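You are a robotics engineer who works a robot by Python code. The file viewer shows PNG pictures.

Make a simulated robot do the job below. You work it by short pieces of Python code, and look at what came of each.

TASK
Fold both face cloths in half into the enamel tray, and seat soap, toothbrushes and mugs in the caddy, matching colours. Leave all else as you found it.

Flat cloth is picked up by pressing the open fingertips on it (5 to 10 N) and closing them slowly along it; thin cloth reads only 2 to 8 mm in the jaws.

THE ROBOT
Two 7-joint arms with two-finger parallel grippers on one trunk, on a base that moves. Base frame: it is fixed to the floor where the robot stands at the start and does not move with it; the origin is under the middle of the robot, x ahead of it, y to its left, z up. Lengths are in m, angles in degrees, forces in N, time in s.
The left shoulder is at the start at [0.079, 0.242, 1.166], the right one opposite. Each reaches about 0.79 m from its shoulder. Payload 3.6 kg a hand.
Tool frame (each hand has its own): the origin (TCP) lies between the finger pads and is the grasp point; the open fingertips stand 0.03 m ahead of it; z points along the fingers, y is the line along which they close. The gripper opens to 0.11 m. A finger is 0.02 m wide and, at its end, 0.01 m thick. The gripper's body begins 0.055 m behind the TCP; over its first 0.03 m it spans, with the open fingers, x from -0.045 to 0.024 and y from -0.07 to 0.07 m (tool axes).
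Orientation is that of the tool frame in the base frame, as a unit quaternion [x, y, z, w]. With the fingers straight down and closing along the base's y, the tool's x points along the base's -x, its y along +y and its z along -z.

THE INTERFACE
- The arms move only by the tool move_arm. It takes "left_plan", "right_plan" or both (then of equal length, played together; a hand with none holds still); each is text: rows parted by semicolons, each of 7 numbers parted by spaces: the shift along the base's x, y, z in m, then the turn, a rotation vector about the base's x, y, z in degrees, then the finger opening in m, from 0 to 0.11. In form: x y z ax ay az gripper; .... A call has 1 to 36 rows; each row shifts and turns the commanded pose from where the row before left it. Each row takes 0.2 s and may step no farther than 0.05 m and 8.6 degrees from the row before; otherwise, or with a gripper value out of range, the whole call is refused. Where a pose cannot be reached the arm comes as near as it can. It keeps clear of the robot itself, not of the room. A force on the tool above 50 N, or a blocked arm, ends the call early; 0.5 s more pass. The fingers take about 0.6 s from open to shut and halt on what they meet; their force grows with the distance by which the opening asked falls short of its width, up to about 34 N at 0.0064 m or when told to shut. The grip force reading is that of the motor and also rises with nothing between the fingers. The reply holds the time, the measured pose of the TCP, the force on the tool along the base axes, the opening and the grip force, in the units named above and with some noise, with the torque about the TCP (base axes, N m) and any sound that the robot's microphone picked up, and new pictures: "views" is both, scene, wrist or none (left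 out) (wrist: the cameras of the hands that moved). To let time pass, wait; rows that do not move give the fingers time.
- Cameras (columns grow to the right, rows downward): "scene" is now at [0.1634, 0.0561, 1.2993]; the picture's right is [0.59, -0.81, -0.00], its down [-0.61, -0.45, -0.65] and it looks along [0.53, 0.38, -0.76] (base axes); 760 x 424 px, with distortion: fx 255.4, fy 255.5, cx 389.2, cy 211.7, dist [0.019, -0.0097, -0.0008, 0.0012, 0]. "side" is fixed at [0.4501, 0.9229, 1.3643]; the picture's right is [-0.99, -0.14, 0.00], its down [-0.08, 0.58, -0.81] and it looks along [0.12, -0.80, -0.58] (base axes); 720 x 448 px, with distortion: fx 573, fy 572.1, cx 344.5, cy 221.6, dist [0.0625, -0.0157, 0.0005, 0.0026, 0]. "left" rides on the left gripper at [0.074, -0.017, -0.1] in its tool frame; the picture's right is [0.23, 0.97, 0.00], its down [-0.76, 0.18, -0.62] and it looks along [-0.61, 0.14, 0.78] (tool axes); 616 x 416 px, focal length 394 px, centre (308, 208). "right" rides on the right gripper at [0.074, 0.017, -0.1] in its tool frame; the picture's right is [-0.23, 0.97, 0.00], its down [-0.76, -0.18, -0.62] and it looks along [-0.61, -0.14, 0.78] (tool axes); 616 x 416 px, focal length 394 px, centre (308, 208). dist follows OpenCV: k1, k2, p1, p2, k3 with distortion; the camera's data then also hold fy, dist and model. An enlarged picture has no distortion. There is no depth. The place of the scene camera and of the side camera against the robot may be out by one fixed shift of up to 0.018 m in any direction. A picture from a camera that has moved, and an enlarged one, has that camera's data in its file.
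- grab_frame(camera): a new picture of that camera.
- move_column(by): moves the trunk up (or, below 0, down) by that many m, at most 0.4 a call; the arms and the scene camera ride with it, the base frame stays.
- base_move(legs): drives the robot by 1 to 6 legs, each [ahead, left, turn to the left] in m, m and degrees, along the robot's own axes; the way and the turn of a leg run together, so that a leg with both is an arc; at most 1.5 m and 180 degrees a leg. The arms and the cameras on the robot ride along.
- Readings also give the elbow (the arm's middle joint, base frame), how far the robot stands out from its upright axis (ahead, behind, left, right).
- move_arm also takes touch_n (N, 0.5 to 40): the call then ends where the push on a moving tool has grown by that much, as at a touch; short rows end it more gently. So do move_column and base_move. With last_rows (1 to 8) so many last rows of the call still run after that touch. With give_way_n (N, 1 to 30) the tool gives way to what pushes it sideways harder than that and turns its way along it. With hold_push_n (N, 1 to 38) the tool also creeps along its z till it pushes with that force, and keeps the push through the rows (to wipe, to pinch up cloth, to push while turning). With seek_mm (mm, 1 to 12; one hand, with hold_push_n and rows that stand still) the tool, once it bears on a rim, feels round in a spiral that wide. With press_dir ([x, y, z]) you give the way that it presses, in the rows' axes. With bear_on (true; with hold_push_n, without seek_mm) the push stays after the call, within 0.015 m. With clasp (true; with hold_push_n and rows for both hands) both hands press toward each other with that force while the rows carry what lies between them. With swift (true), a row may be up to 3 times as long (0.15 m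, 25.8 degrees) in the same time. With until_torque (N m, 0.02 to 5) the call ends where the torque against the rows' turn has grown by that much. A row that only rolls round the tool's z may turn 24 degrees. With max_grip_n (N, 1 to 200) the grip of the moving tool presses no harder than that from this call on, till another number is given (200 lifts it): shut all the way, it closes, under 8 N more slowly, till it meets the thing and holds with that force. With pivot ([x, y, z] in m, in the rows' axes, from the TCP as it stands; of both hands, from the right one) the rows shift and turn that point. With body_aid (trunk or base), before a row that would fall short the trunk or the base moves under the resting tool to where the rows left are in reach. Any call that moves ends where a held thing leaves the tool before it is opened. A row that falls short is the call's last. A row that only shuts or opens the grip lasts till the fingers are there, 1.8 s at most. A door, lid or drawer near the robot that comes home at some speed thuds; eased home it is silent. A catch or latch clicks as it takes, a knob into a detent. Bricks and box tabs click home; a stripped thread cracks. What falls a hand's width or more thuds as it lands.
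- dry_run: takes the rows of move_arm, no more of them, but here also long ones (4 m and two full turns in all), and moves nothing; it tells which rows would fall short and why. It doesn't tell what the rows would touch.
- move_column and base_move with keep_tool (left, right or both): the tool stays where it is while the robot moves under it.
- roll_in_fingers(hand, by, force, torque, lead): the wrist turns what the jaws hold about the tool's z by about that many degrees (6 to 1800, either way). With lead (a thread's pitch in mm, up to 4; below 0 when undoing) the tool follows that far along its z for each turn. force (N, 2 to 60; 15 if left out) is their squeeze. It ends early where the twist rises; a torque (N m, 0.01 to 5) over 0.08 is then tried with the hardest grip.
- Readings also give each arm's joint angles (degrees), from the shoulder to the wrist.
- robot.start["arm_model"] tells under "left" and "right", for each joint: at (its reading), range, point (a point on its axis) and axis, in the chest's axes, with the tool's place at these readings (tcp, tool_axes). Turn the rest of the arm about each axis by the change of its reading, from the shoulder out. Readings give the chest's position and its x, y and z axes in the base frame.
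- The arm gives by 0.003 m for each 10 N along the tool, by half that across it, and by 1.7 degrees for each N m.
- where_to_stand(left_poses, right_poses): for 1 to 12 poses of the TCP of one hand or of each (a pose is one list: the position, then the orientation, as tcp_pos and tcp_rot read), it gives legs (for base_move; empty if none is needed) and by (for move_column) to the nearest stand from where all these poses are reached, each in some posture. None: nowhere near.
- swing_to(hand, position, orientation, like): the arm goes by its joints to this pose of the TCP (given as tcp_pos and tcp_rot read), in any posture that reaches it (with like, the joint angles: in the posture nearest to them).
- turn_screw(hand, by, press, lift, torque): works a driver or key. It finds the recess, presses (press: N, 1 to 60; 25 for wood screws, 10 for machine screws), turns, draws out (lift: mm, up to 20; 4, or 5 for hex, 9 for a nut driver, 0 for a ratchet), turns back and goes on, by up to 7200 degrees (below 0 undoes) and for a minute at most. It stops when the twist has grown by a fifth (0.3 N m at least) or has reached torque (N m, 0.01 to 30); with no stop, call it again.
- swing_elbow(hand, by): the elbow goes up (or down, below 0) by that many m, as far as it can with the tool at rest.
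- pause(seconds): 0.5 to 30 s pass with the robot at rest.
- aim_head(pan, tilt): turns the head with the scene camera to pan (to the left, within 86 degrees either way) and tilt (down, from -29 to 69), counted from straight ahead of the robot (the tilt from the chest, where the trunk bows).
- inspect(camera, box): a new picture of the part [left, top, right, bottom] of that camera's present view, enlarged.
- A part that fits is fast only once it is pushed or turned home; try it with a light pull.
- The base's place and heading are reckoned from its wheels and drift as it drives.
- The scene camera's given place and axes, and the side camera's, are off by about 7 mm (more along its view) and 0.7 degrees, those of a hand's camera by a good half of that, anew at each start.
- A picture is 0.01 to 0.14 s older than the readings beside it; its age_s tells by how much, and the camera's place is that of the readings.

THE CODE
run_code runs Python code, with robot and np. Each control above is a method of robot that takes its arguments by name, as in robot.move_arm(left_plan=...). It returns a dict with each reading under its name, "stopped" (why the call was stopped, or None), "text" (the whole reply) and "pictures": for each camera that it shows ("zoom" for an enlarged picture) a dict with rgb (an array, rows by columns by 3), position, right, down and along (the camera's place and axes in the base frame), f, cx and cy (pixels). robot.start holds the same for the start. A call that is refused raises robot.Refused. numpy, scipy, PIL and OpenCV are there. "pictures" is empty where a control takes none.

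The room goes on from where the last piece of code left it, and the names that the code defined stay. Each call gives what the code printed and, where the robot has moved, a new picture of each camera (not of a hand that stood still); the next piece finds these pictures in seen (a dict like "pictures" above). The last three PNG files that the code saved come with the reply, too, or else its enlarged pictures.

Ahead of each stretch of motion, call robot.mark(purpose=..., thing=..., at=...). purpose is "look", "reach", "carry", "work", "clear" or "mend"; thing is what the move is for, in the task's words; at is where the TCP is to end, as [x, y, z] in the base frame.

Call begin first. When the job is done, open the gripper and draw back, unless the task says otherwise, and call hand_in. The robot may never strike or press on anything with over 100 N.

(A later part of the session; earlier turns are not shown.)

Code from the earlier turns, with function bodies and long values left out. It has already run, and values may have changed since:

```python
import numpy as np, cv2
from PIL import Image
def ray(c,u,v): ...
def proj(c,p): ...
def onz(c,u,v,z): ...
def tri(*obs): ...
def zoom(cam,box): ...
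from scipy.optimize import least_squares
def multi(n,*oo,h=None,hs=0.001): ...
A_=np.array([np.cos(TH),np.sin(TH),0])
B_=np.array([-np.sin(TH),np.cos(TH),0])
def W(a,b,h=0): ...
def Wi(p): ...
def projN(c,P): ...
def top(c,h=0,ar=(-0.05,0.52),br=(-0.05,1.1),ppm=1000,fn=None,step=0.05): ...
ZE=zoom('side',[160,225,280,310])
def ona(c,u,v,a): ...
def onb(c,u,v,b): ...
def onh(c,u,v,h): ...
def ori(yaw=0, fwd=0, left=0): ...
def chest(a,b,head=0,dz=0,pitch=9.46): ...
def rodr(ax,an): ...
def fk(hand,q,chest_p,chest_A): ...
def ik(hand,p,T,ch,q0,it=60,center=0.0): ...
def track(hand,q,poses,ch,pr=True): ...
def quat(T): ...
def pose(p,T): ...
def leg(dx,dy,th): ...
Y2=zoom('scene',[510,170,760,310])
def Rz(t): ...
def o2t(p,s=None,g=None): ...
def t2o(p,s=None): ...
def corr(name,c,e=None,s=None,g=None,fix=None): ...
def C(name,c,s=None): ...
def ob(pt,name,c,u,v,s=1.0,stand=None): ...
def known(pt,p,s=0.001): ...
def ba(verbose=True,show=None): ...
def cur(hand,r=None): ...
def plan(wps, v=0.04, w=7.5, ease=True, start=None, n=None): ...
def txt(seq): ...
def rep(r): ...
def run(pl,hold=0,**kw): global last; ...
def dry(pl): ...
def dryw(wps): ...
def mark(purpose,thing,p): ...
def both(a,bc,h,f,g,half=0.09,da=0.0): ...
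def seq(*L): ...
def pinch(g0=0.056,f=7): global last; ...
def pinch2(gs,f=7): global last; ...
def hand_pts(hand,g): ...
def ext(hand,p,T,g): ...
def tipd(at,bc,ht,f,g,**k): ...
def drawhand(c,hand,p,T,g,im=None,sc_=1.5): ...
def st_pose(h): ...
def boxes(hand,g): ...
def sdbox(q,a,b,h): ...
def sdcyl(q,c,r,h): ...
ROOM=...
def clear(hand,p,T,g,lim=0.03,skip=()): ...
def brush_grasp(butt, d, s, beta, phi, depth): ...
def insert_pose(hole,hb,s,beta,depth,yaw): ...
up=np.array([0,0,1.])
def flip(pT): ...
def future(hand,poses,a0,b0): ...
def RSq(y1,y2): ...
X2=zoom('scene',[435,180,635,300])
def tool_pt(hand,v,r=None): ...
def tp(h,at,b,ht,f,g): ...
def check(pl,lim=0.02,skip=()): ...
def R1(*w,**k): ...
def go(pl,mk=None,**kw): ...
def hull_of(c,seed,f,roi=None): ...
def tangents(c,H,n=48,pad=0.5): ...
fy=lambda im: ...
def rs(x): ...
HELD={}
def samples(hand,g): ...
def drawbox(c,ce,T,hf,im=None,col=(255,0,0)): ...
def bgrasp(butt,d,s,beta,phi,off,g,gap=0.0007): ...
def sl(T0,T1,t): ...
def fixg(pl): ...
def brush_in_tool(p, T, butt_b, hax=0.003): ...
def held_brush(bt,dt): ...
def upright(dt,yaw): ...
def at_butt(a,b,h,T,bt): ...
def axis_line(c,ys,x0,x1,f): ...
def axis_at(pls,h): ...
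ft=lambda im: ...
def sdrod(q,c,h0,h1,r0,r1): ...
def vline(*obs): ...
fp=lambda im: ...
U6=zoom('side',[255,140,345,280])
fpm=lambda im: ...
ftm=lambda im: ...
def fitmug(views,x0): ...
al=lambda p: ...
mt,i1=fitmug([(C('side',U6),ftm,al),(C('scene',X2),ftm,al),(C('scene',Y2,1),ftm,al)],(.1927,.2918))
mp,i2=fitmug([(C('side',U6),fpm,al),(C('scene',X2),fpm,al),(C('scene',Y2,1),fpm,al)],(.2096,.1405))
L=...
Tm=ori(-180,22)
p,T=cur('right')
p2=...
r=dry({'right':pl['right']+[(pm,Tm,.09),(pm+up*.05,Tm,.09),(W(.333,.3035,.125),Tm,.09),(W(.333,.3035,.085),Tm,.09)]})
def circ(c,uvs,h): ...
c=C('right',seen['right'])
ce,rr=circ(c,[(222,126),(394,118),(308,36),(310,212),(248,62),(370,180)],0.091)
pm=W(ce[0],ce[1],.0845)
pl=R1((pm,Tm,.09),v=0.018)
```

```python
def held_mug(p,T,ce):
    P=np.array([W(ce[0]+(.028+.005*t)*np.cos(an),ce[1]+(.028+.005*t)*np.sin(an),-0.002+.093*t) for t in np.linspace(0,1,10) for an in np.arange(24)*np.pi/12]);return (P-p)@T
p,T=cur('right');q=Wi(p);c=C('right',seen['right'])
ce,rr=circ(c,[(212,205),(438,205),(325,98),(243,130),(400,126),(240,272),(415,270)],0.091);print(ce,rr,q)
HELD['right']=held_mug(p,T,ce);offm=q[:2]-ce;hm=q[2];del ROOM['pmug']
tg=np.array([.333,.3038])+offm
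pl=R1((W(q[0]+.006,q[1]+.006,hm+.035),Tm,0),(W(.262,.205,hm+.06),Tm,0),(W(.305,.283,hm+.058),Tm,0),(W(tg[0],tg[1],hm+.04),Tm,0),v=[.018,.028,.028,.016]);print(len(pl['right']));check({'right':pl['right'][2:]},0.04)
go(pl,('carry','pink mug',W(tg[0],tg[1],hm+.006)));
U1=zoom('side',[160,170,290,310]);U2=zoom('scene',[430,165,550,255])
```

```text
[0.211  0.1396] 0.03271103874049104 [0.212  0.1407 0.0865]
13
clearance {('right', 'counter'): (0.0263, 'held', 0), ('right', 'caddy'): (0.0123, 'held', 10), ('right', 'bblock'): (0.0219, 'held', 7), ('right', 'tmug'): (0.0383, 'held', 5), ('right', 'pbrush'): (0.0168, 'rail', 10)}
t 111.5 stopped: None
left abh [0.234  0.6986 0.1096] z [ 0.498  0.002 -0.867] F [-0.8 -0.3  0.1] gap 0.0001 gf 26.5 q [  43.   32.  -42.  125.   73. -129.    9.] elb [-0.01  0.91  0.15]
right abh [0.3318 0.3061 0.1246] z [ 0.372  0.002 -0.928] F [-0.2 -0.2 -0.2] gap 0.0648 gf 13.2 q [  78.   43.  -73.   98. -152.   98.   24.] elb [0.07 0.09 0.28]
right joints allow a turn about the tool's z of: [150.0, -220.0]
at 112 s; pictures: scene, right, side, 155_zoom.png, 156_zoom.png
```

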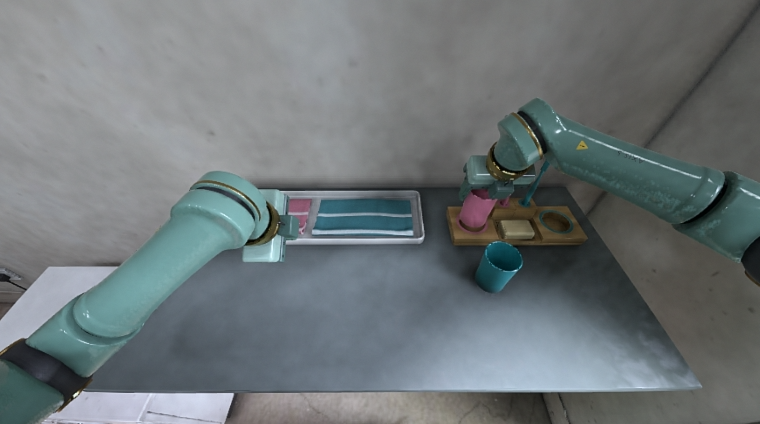

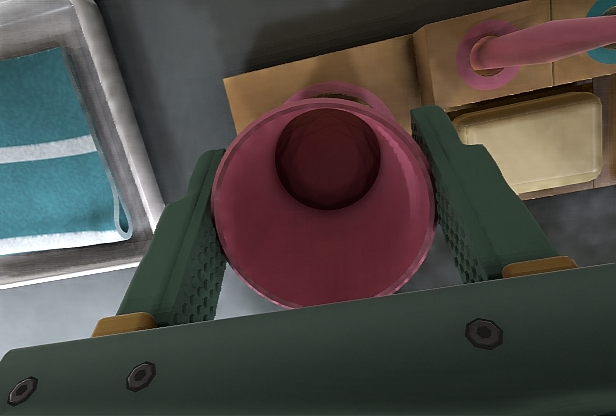

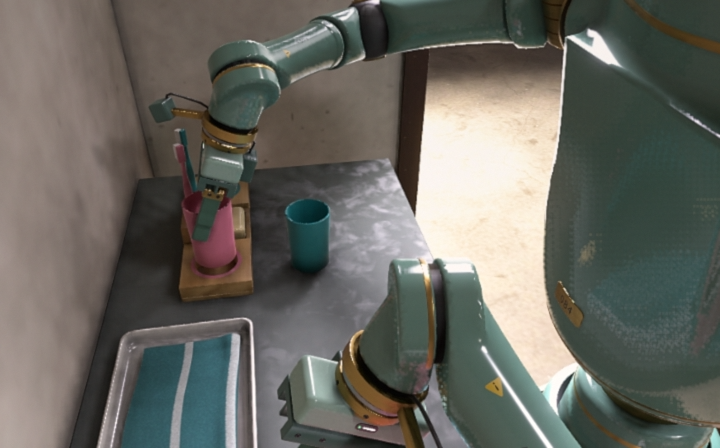

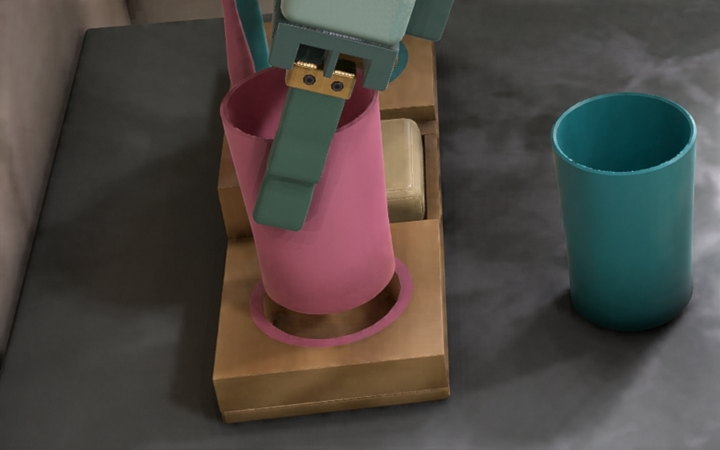

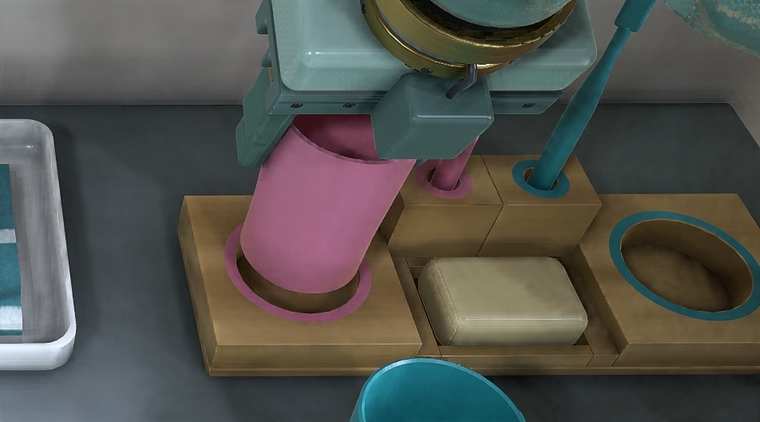

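```python
c1,c2=C('side',U1),C('scene',U2)
p,T=cur('right');hb=Wi(p)[2]-hm-0.002;print('foot h',hb)
for h in(hb,hb-.001):
    print('side foot',circ(c1,[(263,286),(272,301),(295,312),(325,314),(360,306),(385,289),(395,272)],h),'scene foot',circ(c2,[(241,247),(248,264),(268,282),(295,292),(325,292),(347,283),(356,273)],h))
print('side ring',circ(c1,[(250,310),(265,334),(315,347),(370,334),(404,308),(411,288)],.0245),'scene ring',circ(c2,[(224,254),(238,286),(270,311),(315,322),(355,311),(371,283)],.0245))
```

```text
foot h 0.03610000000000002
side foot (array([0.3319, 0.3009]), np.float64(0.030039755341778263)) scene foot (array([0.3339, 0.3047]), np.float64(0.029543619207108393))
side foot (array([0.332 , 0.2996]), np.float64(0.03009643272435504)) scene foot (array([0.3348, 0.3043]), np.float64(0.029607724147594064))
side ring (array([0.333 , 0.3026]), np.float64(0.03663039112982004)) scene ring (array([0.3332, 0.3026]), np.float64(0.037044771536583365))
at 112 s; pictures: none, as the robot has not moved
```

```python
dl=A_*.001-B_*.0017
pl=R1((p+dl-up*.006,T,0),(p+dl-up*.036,T,0),v=[.003,.004],ease=False)
go(pl,touch_n=3.5);print('height over pick-up',Wi(cur('right')[0])[2]-hm)
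```

```text
t 114.2 stopped: stopped in row 10 (right hand): the force on the tool changed by as much as was asked; the commanded pose now lies on the row's line, as far along as the tool got
left abh [0.2337 0.6987 0.1096] z [ 0.498  0.002 -0.867] F [-0.9  0.3 -0.2] gap 0.0001 gf 26.7 q [  43.   32.  -42.  125.   73. -129.    9.] elb [-0.01  0.91  0.15]
right abh [0.333  0.3033 0.0922] z [ 0.374  0.002 -0.928] F [0.2 0.2 0.1] gap 0.0647 gf 13.1 q [  75.   42.  -73.   96. -153.   94.   25.] elb [0.06 0.09 0.27]
right joints allow a turn about the tool's z of: [150.0, -230.0]
stopped in row 10 (right hand): the force on the tool changed by as much as was asked; the commanded pose now lies on the row's line, as far along as the tool got
height over pick-up 0.005700000000000038
at 114 s; pictures: scene, right, side
```

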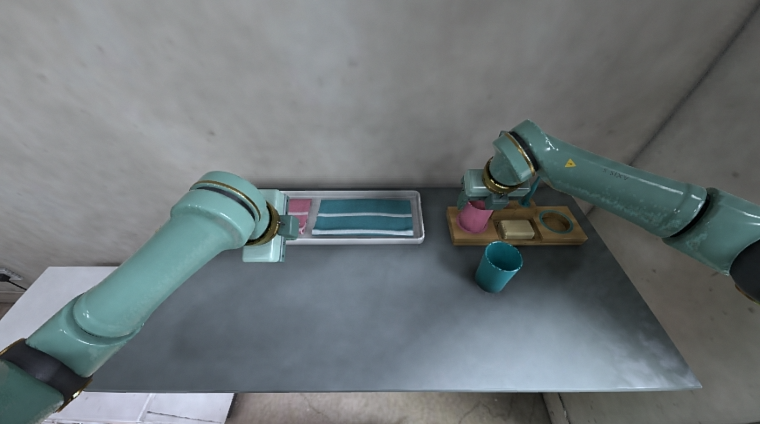

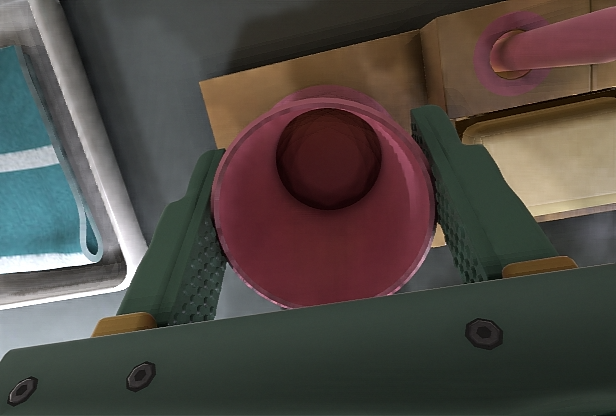

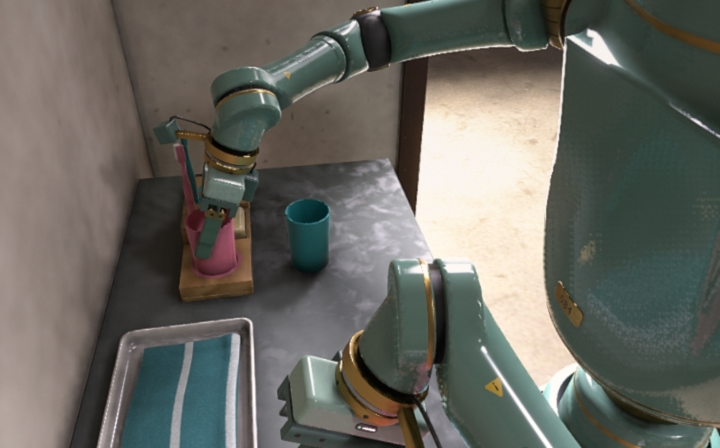

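```python
HELD.clear();ROOM['pmug']=lambda q:sdrod(q,[.333,.3028],0,.0975,.028,.0335)
Tm2=Rz(np.radians(12))@ori(-180,20);pm2=W(.1935,.2912,.0845)
p,T=cur('right')
pl=R1((p,T,0.081),n=1,ease=False)
p2=R1((p-T[:,2]*.042,T,0.081),(W(.245,.296,.152),sl(T,Tm2,.6),0.095),(pm2-Tm2[:,2]*.042,Tm2,0.095),v=[.02,.032,.022],start={'right':pl['right'][-1]})
pl['right']+=p2['right'][1:];fixg(pl);print(len(pl['right']));check({'right':pl['right'][1:]},0.04)
print(clear('right',W(.3325,.103,.091),Tm2,0.082,0.04))
r=dry({'right':pl['right']+[(pm2,Tm2,.09),(pm2+up*.05,Tm2,.09),(W(.3325,.103,.13),Tm2,.09),(W(.3325,.103,.088),Tm2,.09)]})
if 'every row' in r['text']:
    mark('reach','teal mug',pm2);run(pl)
```

```text
11
clearance {('right', 'bblock'): (0.0075, 'tip', 0), ('right', 'caddy'): (0.035, 'tip', 0), ('right', 'pbrush'): (0.0159, 'fing', 1), ('right', 'pmug'): (0.0066, 'tip', 2), ('right', 'tmug'): (0.0146, 'tip', 9)}
{'caddy': (0.0339, 'tip'), 'bblock': (0.01, 'tip'), 'tbrush': (0.0229, 'tip')}
every row is in reach
t 116.8 stopped: None
left abh [0.2338 0.6985 0.1097] z [ 0.498  0.002 -0.867] F [ 0.5 -0.3 -0.1] gap 0.0001 gf 27.1 q [  43.   32.  -42.  125.   73. -129.    8.] elb [-0.01  0.91  0.15]
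right abh [0.1799 0.2877 0.1255] z [ 0.337  0.072 -0.939] F [-0.8  0.1 -0.6] gap 0.095 gf 0.0 q [  72.   63.  -73.  133. -151.   98.   27.] elb [-0.02  0.02  0.3 ]
right joints allow a turn about the tool's z of: [160.0, -230.0]
at 117 s; pictures: scene, right, side
```

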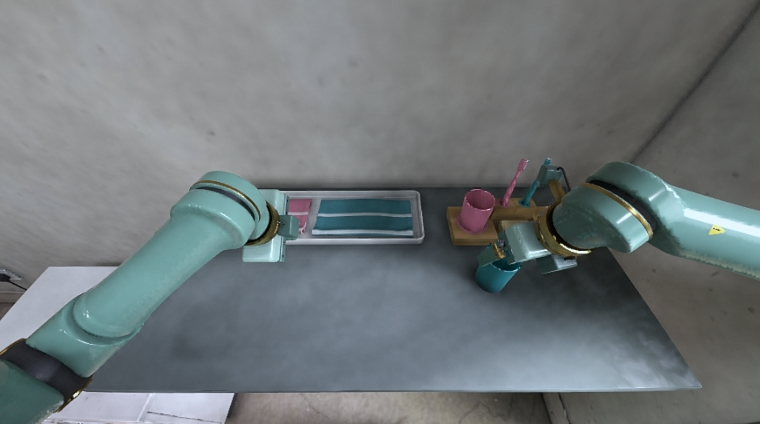

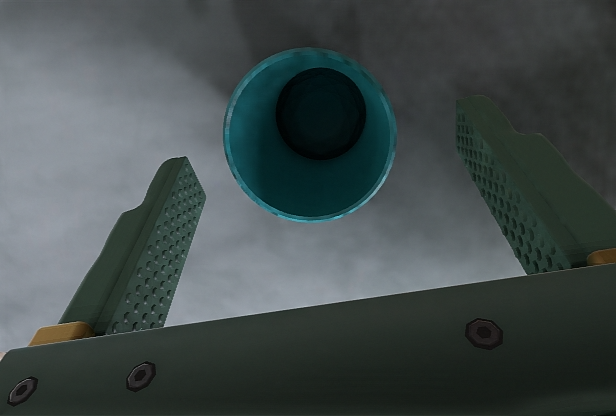

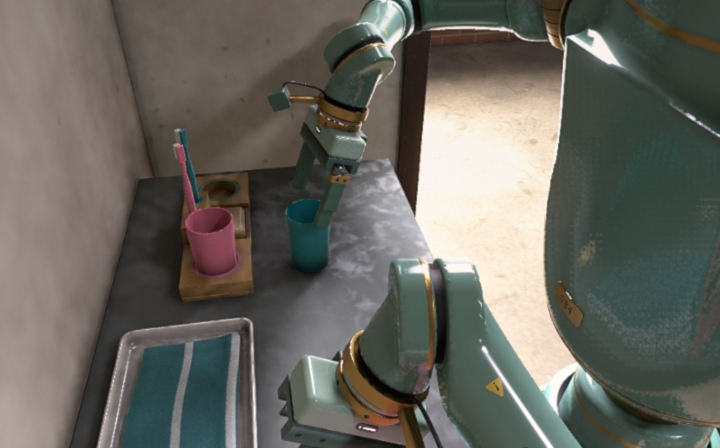

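```python
c=C('right',seen['right']);ce,rr=circ(c,[(223,137),(397,132),(310,47),(312,223),(250,72),(373,193)],0.091);print(ce,rr)
assert np.linalg.norm(ce-[.1935,.2912])<0.005
pm2=W(ce[0],ce[1],.0845)
pl=R1((pm2,Tm2,.09),v=0.018);fixg(pl);pl['right']+=[(pm2,Tm2,0.0)]
go(pl,('reach','teal mug',pm2),max_grip_n=15);
```

```text
[0.1944 0.2934] 0.032757659725044415
t 119.5 stopped: None
left abh [0.2336 0.6987 0.1097] z [ 0.498  0.002 -0.867] F [0.1 0.2 0.5] gap 0.0001 gf 26.4 q [  43.   32.  -42.  125.   73. -129.    8.] elb [-0.01  0.91  0.15]
right abh [0.1935 0.2949 0.0855] z [ 0.333  0.073 -0.94 ] F [-0.4  0.   1.9] gap 0.0648 gf 9.9 q [  68.   60.  -75.  128. -154.   94.   28.] elb [-0.01  0.03  0.28]
right joints allow a turn about the tool's z of: [150.0, -240.0]
at 120 s; pictures: scene, right, side
```

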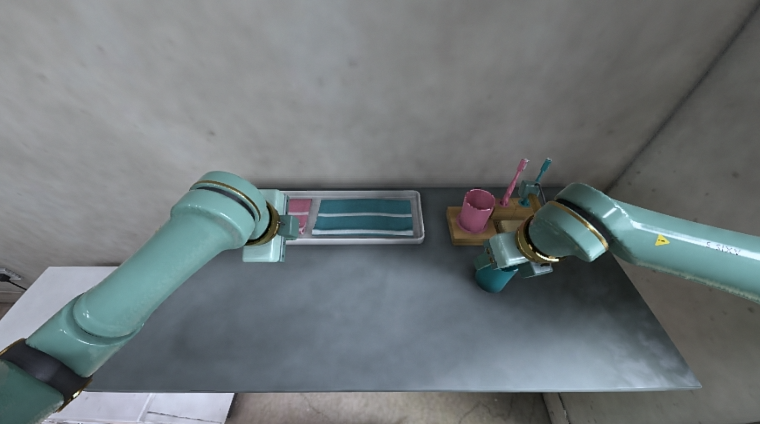

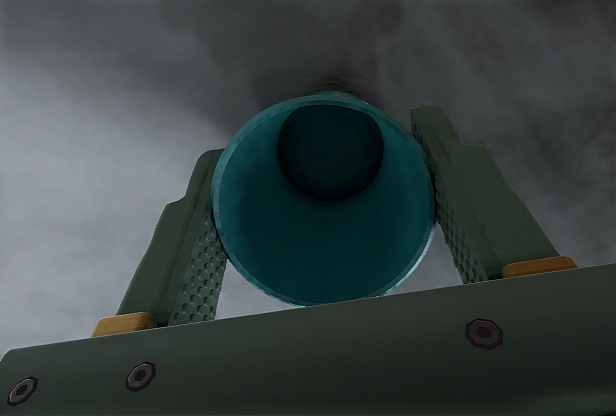

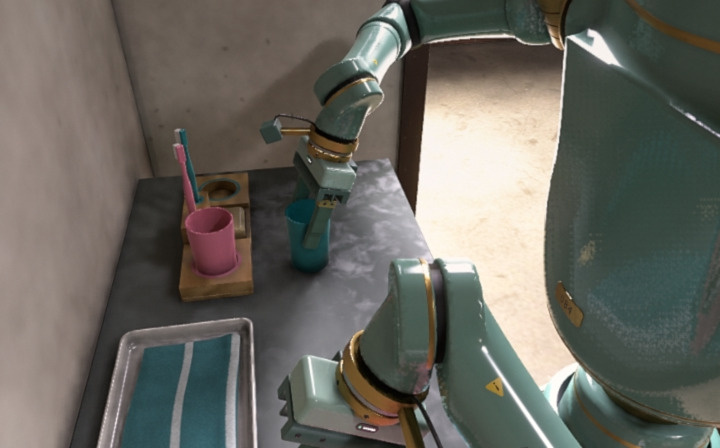

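```python
p,T=cur('right');q=Wi(p);c=C('right',seen['right'])
ce,rr=circ(c,[(212,200),(438,200),(327,92),(243,124),(400,119),(240,272),(413,271)],0.091);print(ce,rr,q)
HELD['right']=held_mug(p,T,ce);offm=q[:2]-ce;hm=q[2];ROOM.pop('tmug',None)
tg=np.array([.3325,.1022])+offm
pl=R1((W(q[0]+.005,q[1]-.01,hm+.03),T,0),(W(.245,.195,hm+.058),T,0),(W(.298,.117,hm+.058),T,0),(W(tg[0],tg[1],hm+.04),T,0),v=[.018,.03,.028,.016]);print(len(pl['right']));check({'right':pl['right'][2:]},0.04)
go(pl,('carry','teal mug',W(tg[0],tg[1],hm+.006)));
U1=zoom('side',[175,105,275,215]);U2=zoom('scene',[515,165,625,250])
```

```text
[0.1942 0.2924] 0.03283764157271418 [0.1935 0.2949 0.0855]
14
clearance {('right', 'counter'): (0.0245, 'held', 0), ('right', 'caddy'): (0.0125, 'held', 11), ('right', 'bblock'): (0.0235, 'held', 11), ('right', 'tbrush'): (0.0263, 'rail', 11)}
t 122.6 stopped: None
left abh [0.2339 0.6985 0.1097] z [ 0.498  0.002 -0.867] F [ 0.2 -1.   0.4] gap 0.0001 gf 26.7 q [  43.   32.  -42.  125.   73. -129.    9.] elb [-0.01  0.91  0.15]
right abh [0.3336 0.1038 0.1241] z [ 0.336  0.067 -0.939] F [ 0.5  0.7 -1.3] gap 0.0648 gf 13.4 q [  75.   62.  -66.   85. -129.   84.  -15.] elb [-0.01  0.02  0.31]
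right joints allow a turn about the tool's z of: [210.0, -160.0]
at 123 s; pictures: scene, right, side, 169_zoom.png, 170_zoom.png
```

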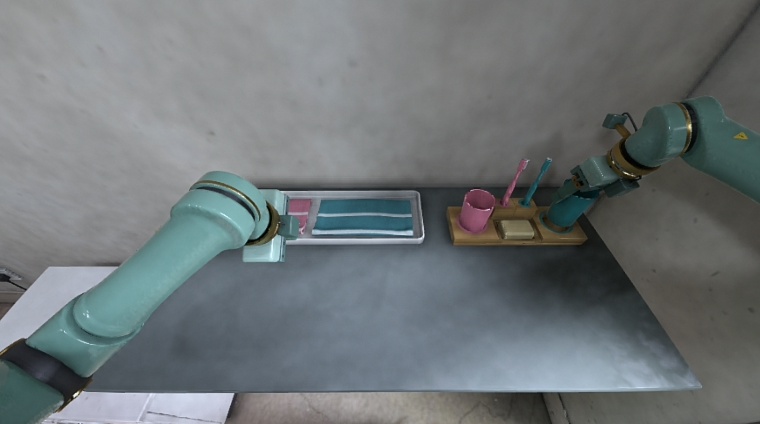

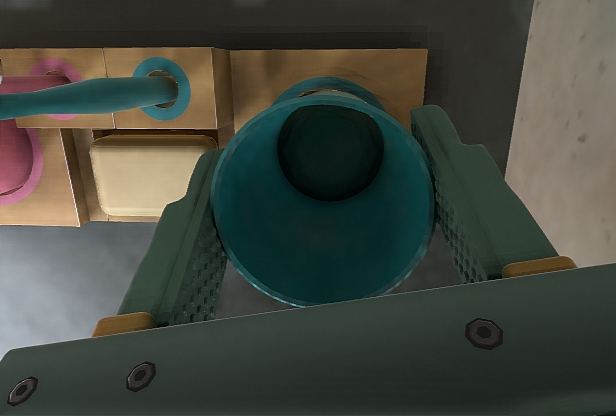

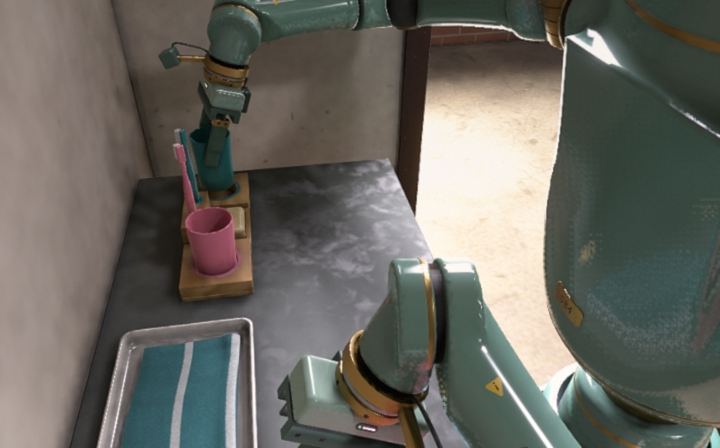

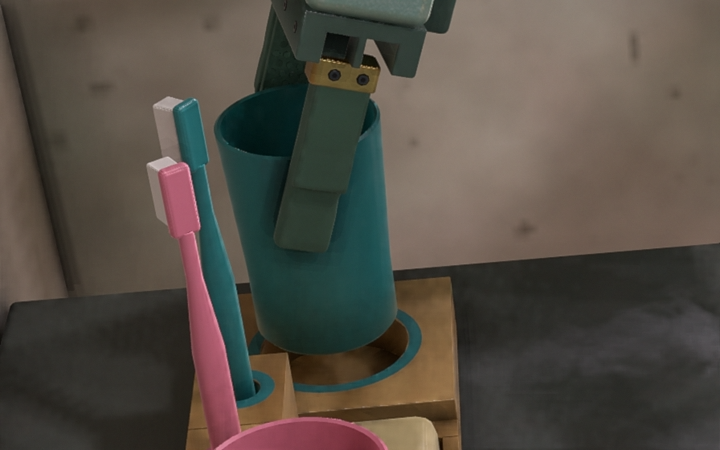

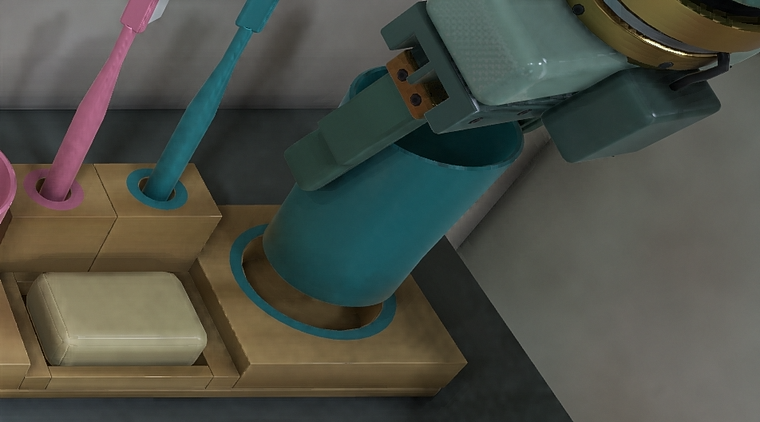

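```python
c1,c2=C('side',U1),C('scene',U2)
p,T=cur('right');hb=Wi(p)[2]-hm-0.002;print('foot h',hb)
for h in(hb,hb+.001,hb+.002):
    print('side foot',circ(c1,[(258,327),(268,342),(292,352),(320,354),(356,348),(384,334),(397,314)],h),'scene foot',circ(c2,[(263,241),(269,262),(293,286),(325,302),(357,306),(380,302),(393,293)],h))
print('side ring',circ(c1,[(296,392),(320,392),(360,387),(400,370),(422,340),(410,316)],.0245),'scene ring',circ(c2,[(245,231),(230,257),(245,293),(290,326),(345,339),(382,331),(396,307)],.0245))
```

```text
foot h 0.03660000000000008
side foot (array([0.3333, 0.0985]), np.float64(0.029348628852590278)) scene foot (array([0.3347, 0.0992]), np.float64(0.02919239618938678))
side foot (array([0.3331, 0.1002]), np.float64(0.029293203162935225)) scene foot (array([0.3338, 0.1001]), np.float64(0.029128998300542996))
side foot (array([0.333 , 0.1019]), np.float64(0.02923777747327656)) scene foot (array([0.333, 0.101]), np.float64(0.029065600411697028))
side ring (array([0.3324, 0.1015]), np.float64(0.03732886001815608)) scene ring (array([0.3329, 0.1023]), np.float64(0.03697550180537282))
at 123 s; pictures: none, as the robot has not moved
```

```python
dl=-A_*.0005+B_*.0014
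pl=R1((p+dl-up*.006,T,0),(p+dl-up*.037,T,0),v=[.003,.004],ease=False)
go(pl,touch_n=3.5);print('height over pick-up',Wi(cur('right')[0])[2]-hm)
```

```text
t 125.2 stopped: stopped in row 10 (right hand): the force on the tool changed by as much as was asked; the commanded pose now lies on the row's line, as far along as the tool got
left abh [0.2337 0.6986 0.1096] z [ 0.498  0.002 -0.867] F [-0.4  0.8  0.4] gap 0.0001 gf 26.7 q [  43.   32.  -42.  125.   73. -129.    9.] elb [-0.01  0.91  0.15]
right abh [0.3332 0.1049 0.0923] z [ 0.336  0.067 -0.939] F [-0.6 -0.5 -1. ] gap 0.0648 gf 13.4 q [  71.   62.  -66.   84. -129.   79.  -14.] elb [-0.01  0.02  0.29]
right joints allow a turn about the tool's z of: [210.0, -160.0]
stopped in row 10 (right hand): the force on the tool changed by as much as was asked; the commanded pose now lies on the row's line, as far along as the tool got
height over pick-up 0.006800000000000028
at 125 s; pictures: scene, right, side
```

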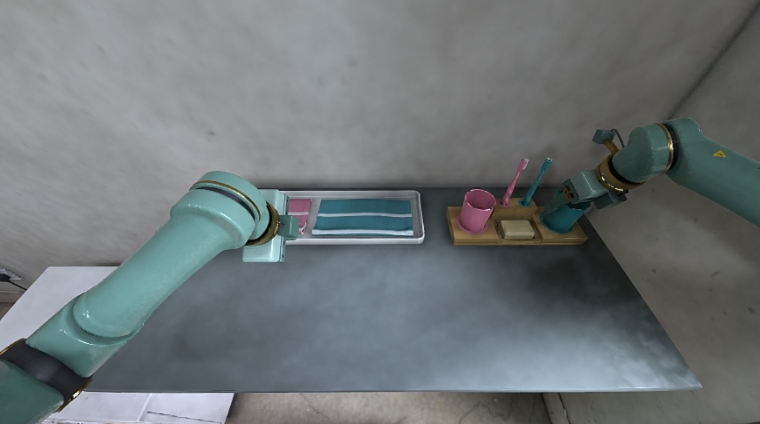

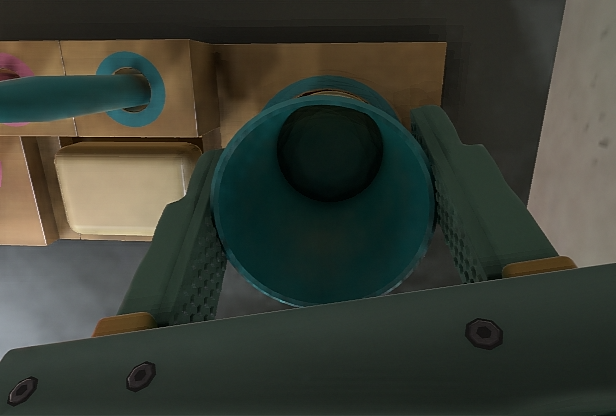

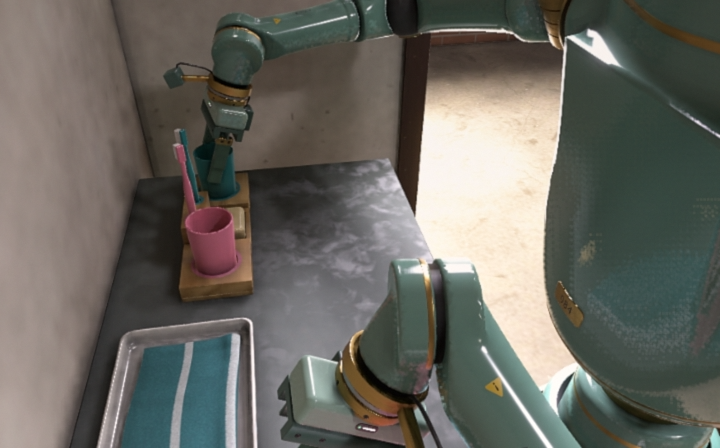

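```python
HELD.clear();ROOM['tmug']=lambda q:sdrod(q,[.3326,.102],0,.0975,.028,.0335)
p,T=cur('right');pL,TL=cur('left')
pl=plan({'right':[(p,T,0.082)],'left':[(pL,TL,0.03)]},n=1,ease=False)
p2=plan({'right':[(p-T[:,2]*.05,T,0.082),(W(.19,.15,.19),T,0.11)],'left':[(W(.20,.725,.118),sl(TL,ori(-90,15),.3),0.07),(W(.11,.80,.13),ori(-90,15),0.11)]},v=[.02,.035],start={h:pl[h][-1] for h in pl})
pl={h:pl[h]+p2[h][1:] for h in pl};fixg(pl);check({h:pl[h][1:] for h in pl},0.03)
go(pl,('clear','teal mug',W(.19,.15,.19)));
F1=zoom('scene',[175,170,435,260]);F2=zoom('scene',[435,145,625,260]);F3=zoom('side',[140,110,300,310])
```

```text
clearance {('right', 'tmug'): (0.0049, 'fing', 0), ('right', 'bblock'): (0.0108, 'tip', 0), ('right', 'tbrush'): (0.021, 'tip', 0)}
t 128.1 stopped: None
left abh [0.1116 0.8021 0.131 ] z [ 0.256 -0.003 -0.967] F [ 0.3 -0.9  0.3] gap 0.11 gf 0.1 q [  32.   61.  -28.  144.  105. -128.   15.] elb [-0.09  1.04  0.23]
right abh [0.1888 0.149  0.1908] z [ 0.34   0.067 -0.938] F [-0.4  0.8 -0.4] gap 0.11 gf 0.0 q [  73.   85.  -62.  126. -127.   90.    3.] elb [-0.11 -0.03  0.35]
left joints allow a turn about the tool's z of: [0.0, 0.0]
right joints allow a turn about the tool's z of: [170.0, -170.0]
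at 128 s; pictures: scene, right, left, side, 177_zoom.png, 178_zoom.png, 179_zoom.png
```

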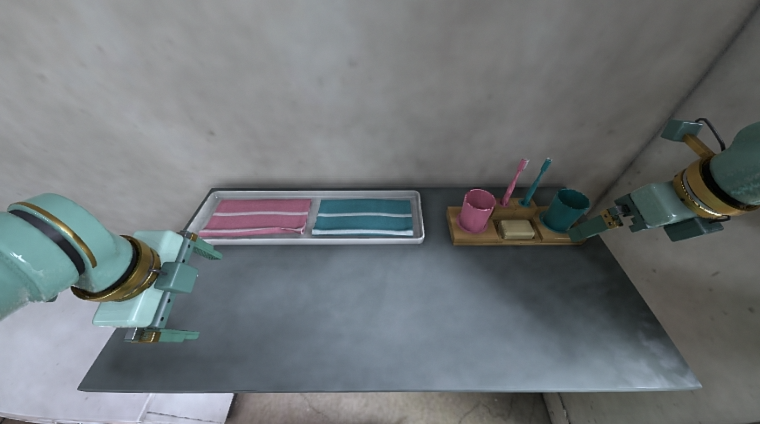

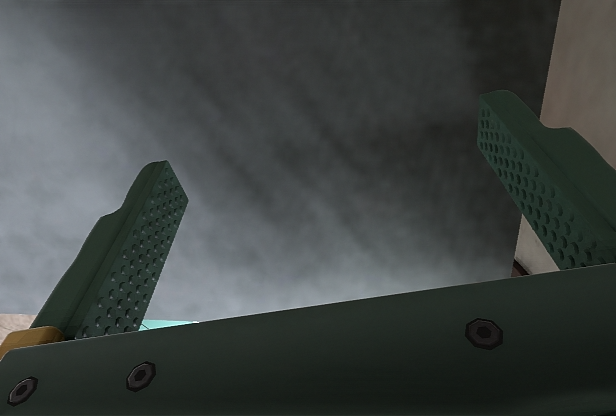

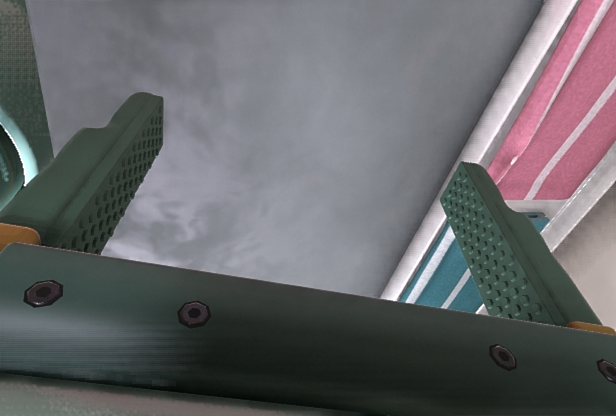

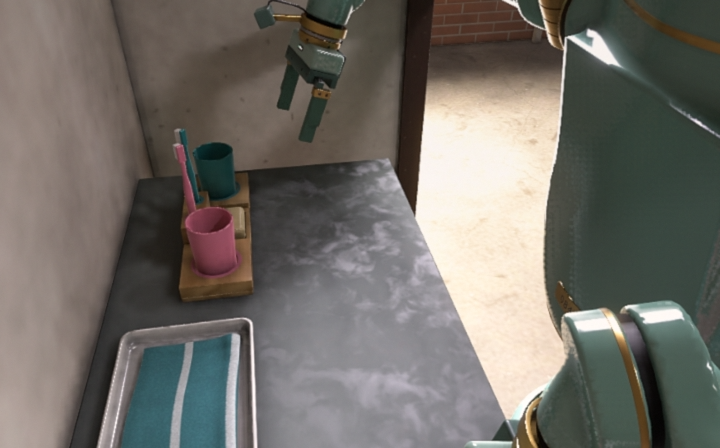

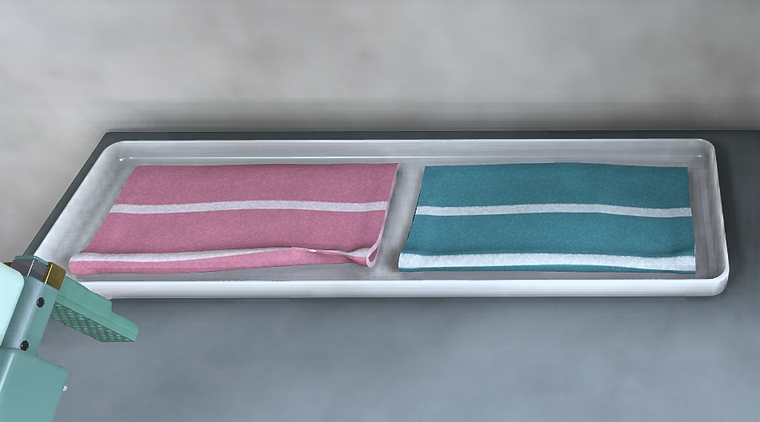

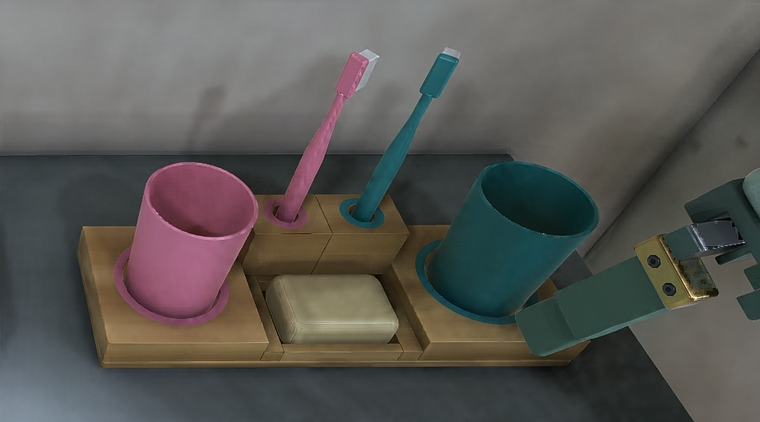

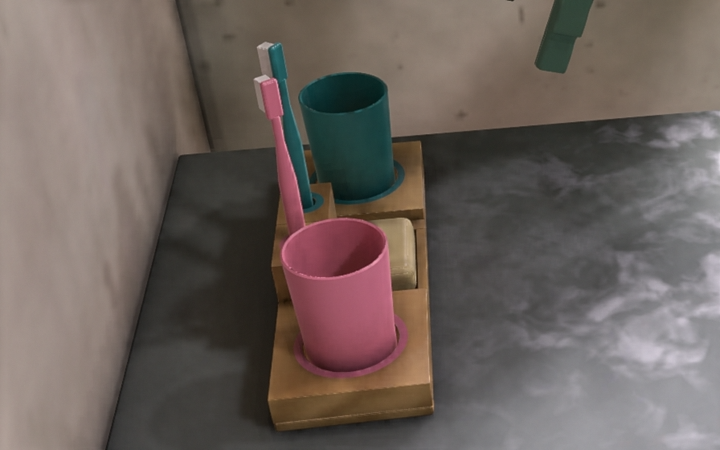

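```python
c=C('scene',F1)
for n,pts in dict(pink=[(136,165),(398,163),(372,266),(70,276)],teal=[(425,166),(688,167),(695,273),(398,271)]).items():print(n,[np.round(onh(c,*uv,0.007)[:2],3).tolist() for uv in pts])
a,b=C('scene',F2),C('side',F3)
for n,u,v in[('pink mug rim',(201,201),(335,248)),('teal mug rim',(540,199),(343,92)),('pink head',(358,54),(269,80)),('teal head',(448,55),(278,45))]:print(n,Wi(tri((a,*u),(b,*v))[0]))
top(c,h=0.008,ar=(0.26,0.48),br=(0.40,1.0),ppm=1800,fn='t1.png');
```

```text
pink [[0.429, 0.954], [0.431, 0.713], [0.311, 0.71], [0.302, 0.953]]
teal [[0.427, 0.687], [0.424, 0.444], [0.302, 0.446], [0.306, 0.688]]
pink mug rim [0.3321 0.303  0.0993]
teal mug rim [0.3323 0.1    0.0996]
pink head [0.3638 0.2298 0.1818]
teal head [0.3616 0.1811 0.1822]
at 128 s; pictures: t1.png
```

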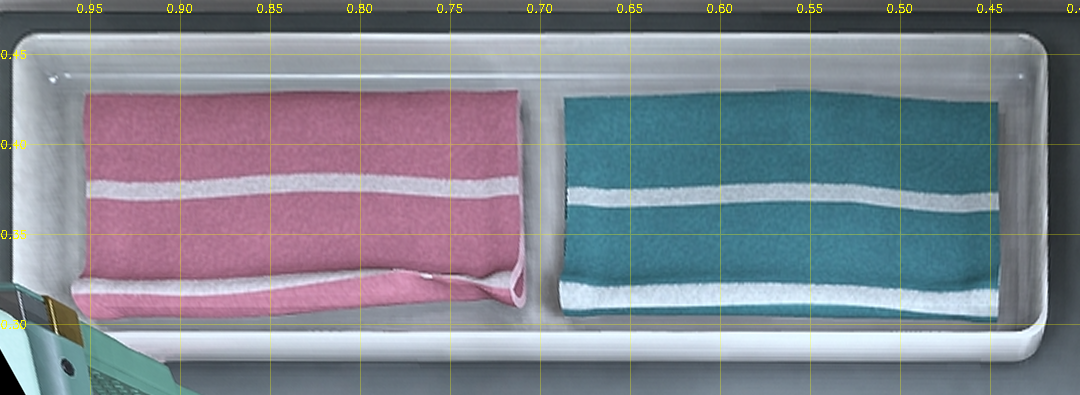

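Request:
hand_in()

```text
Handed in.
```

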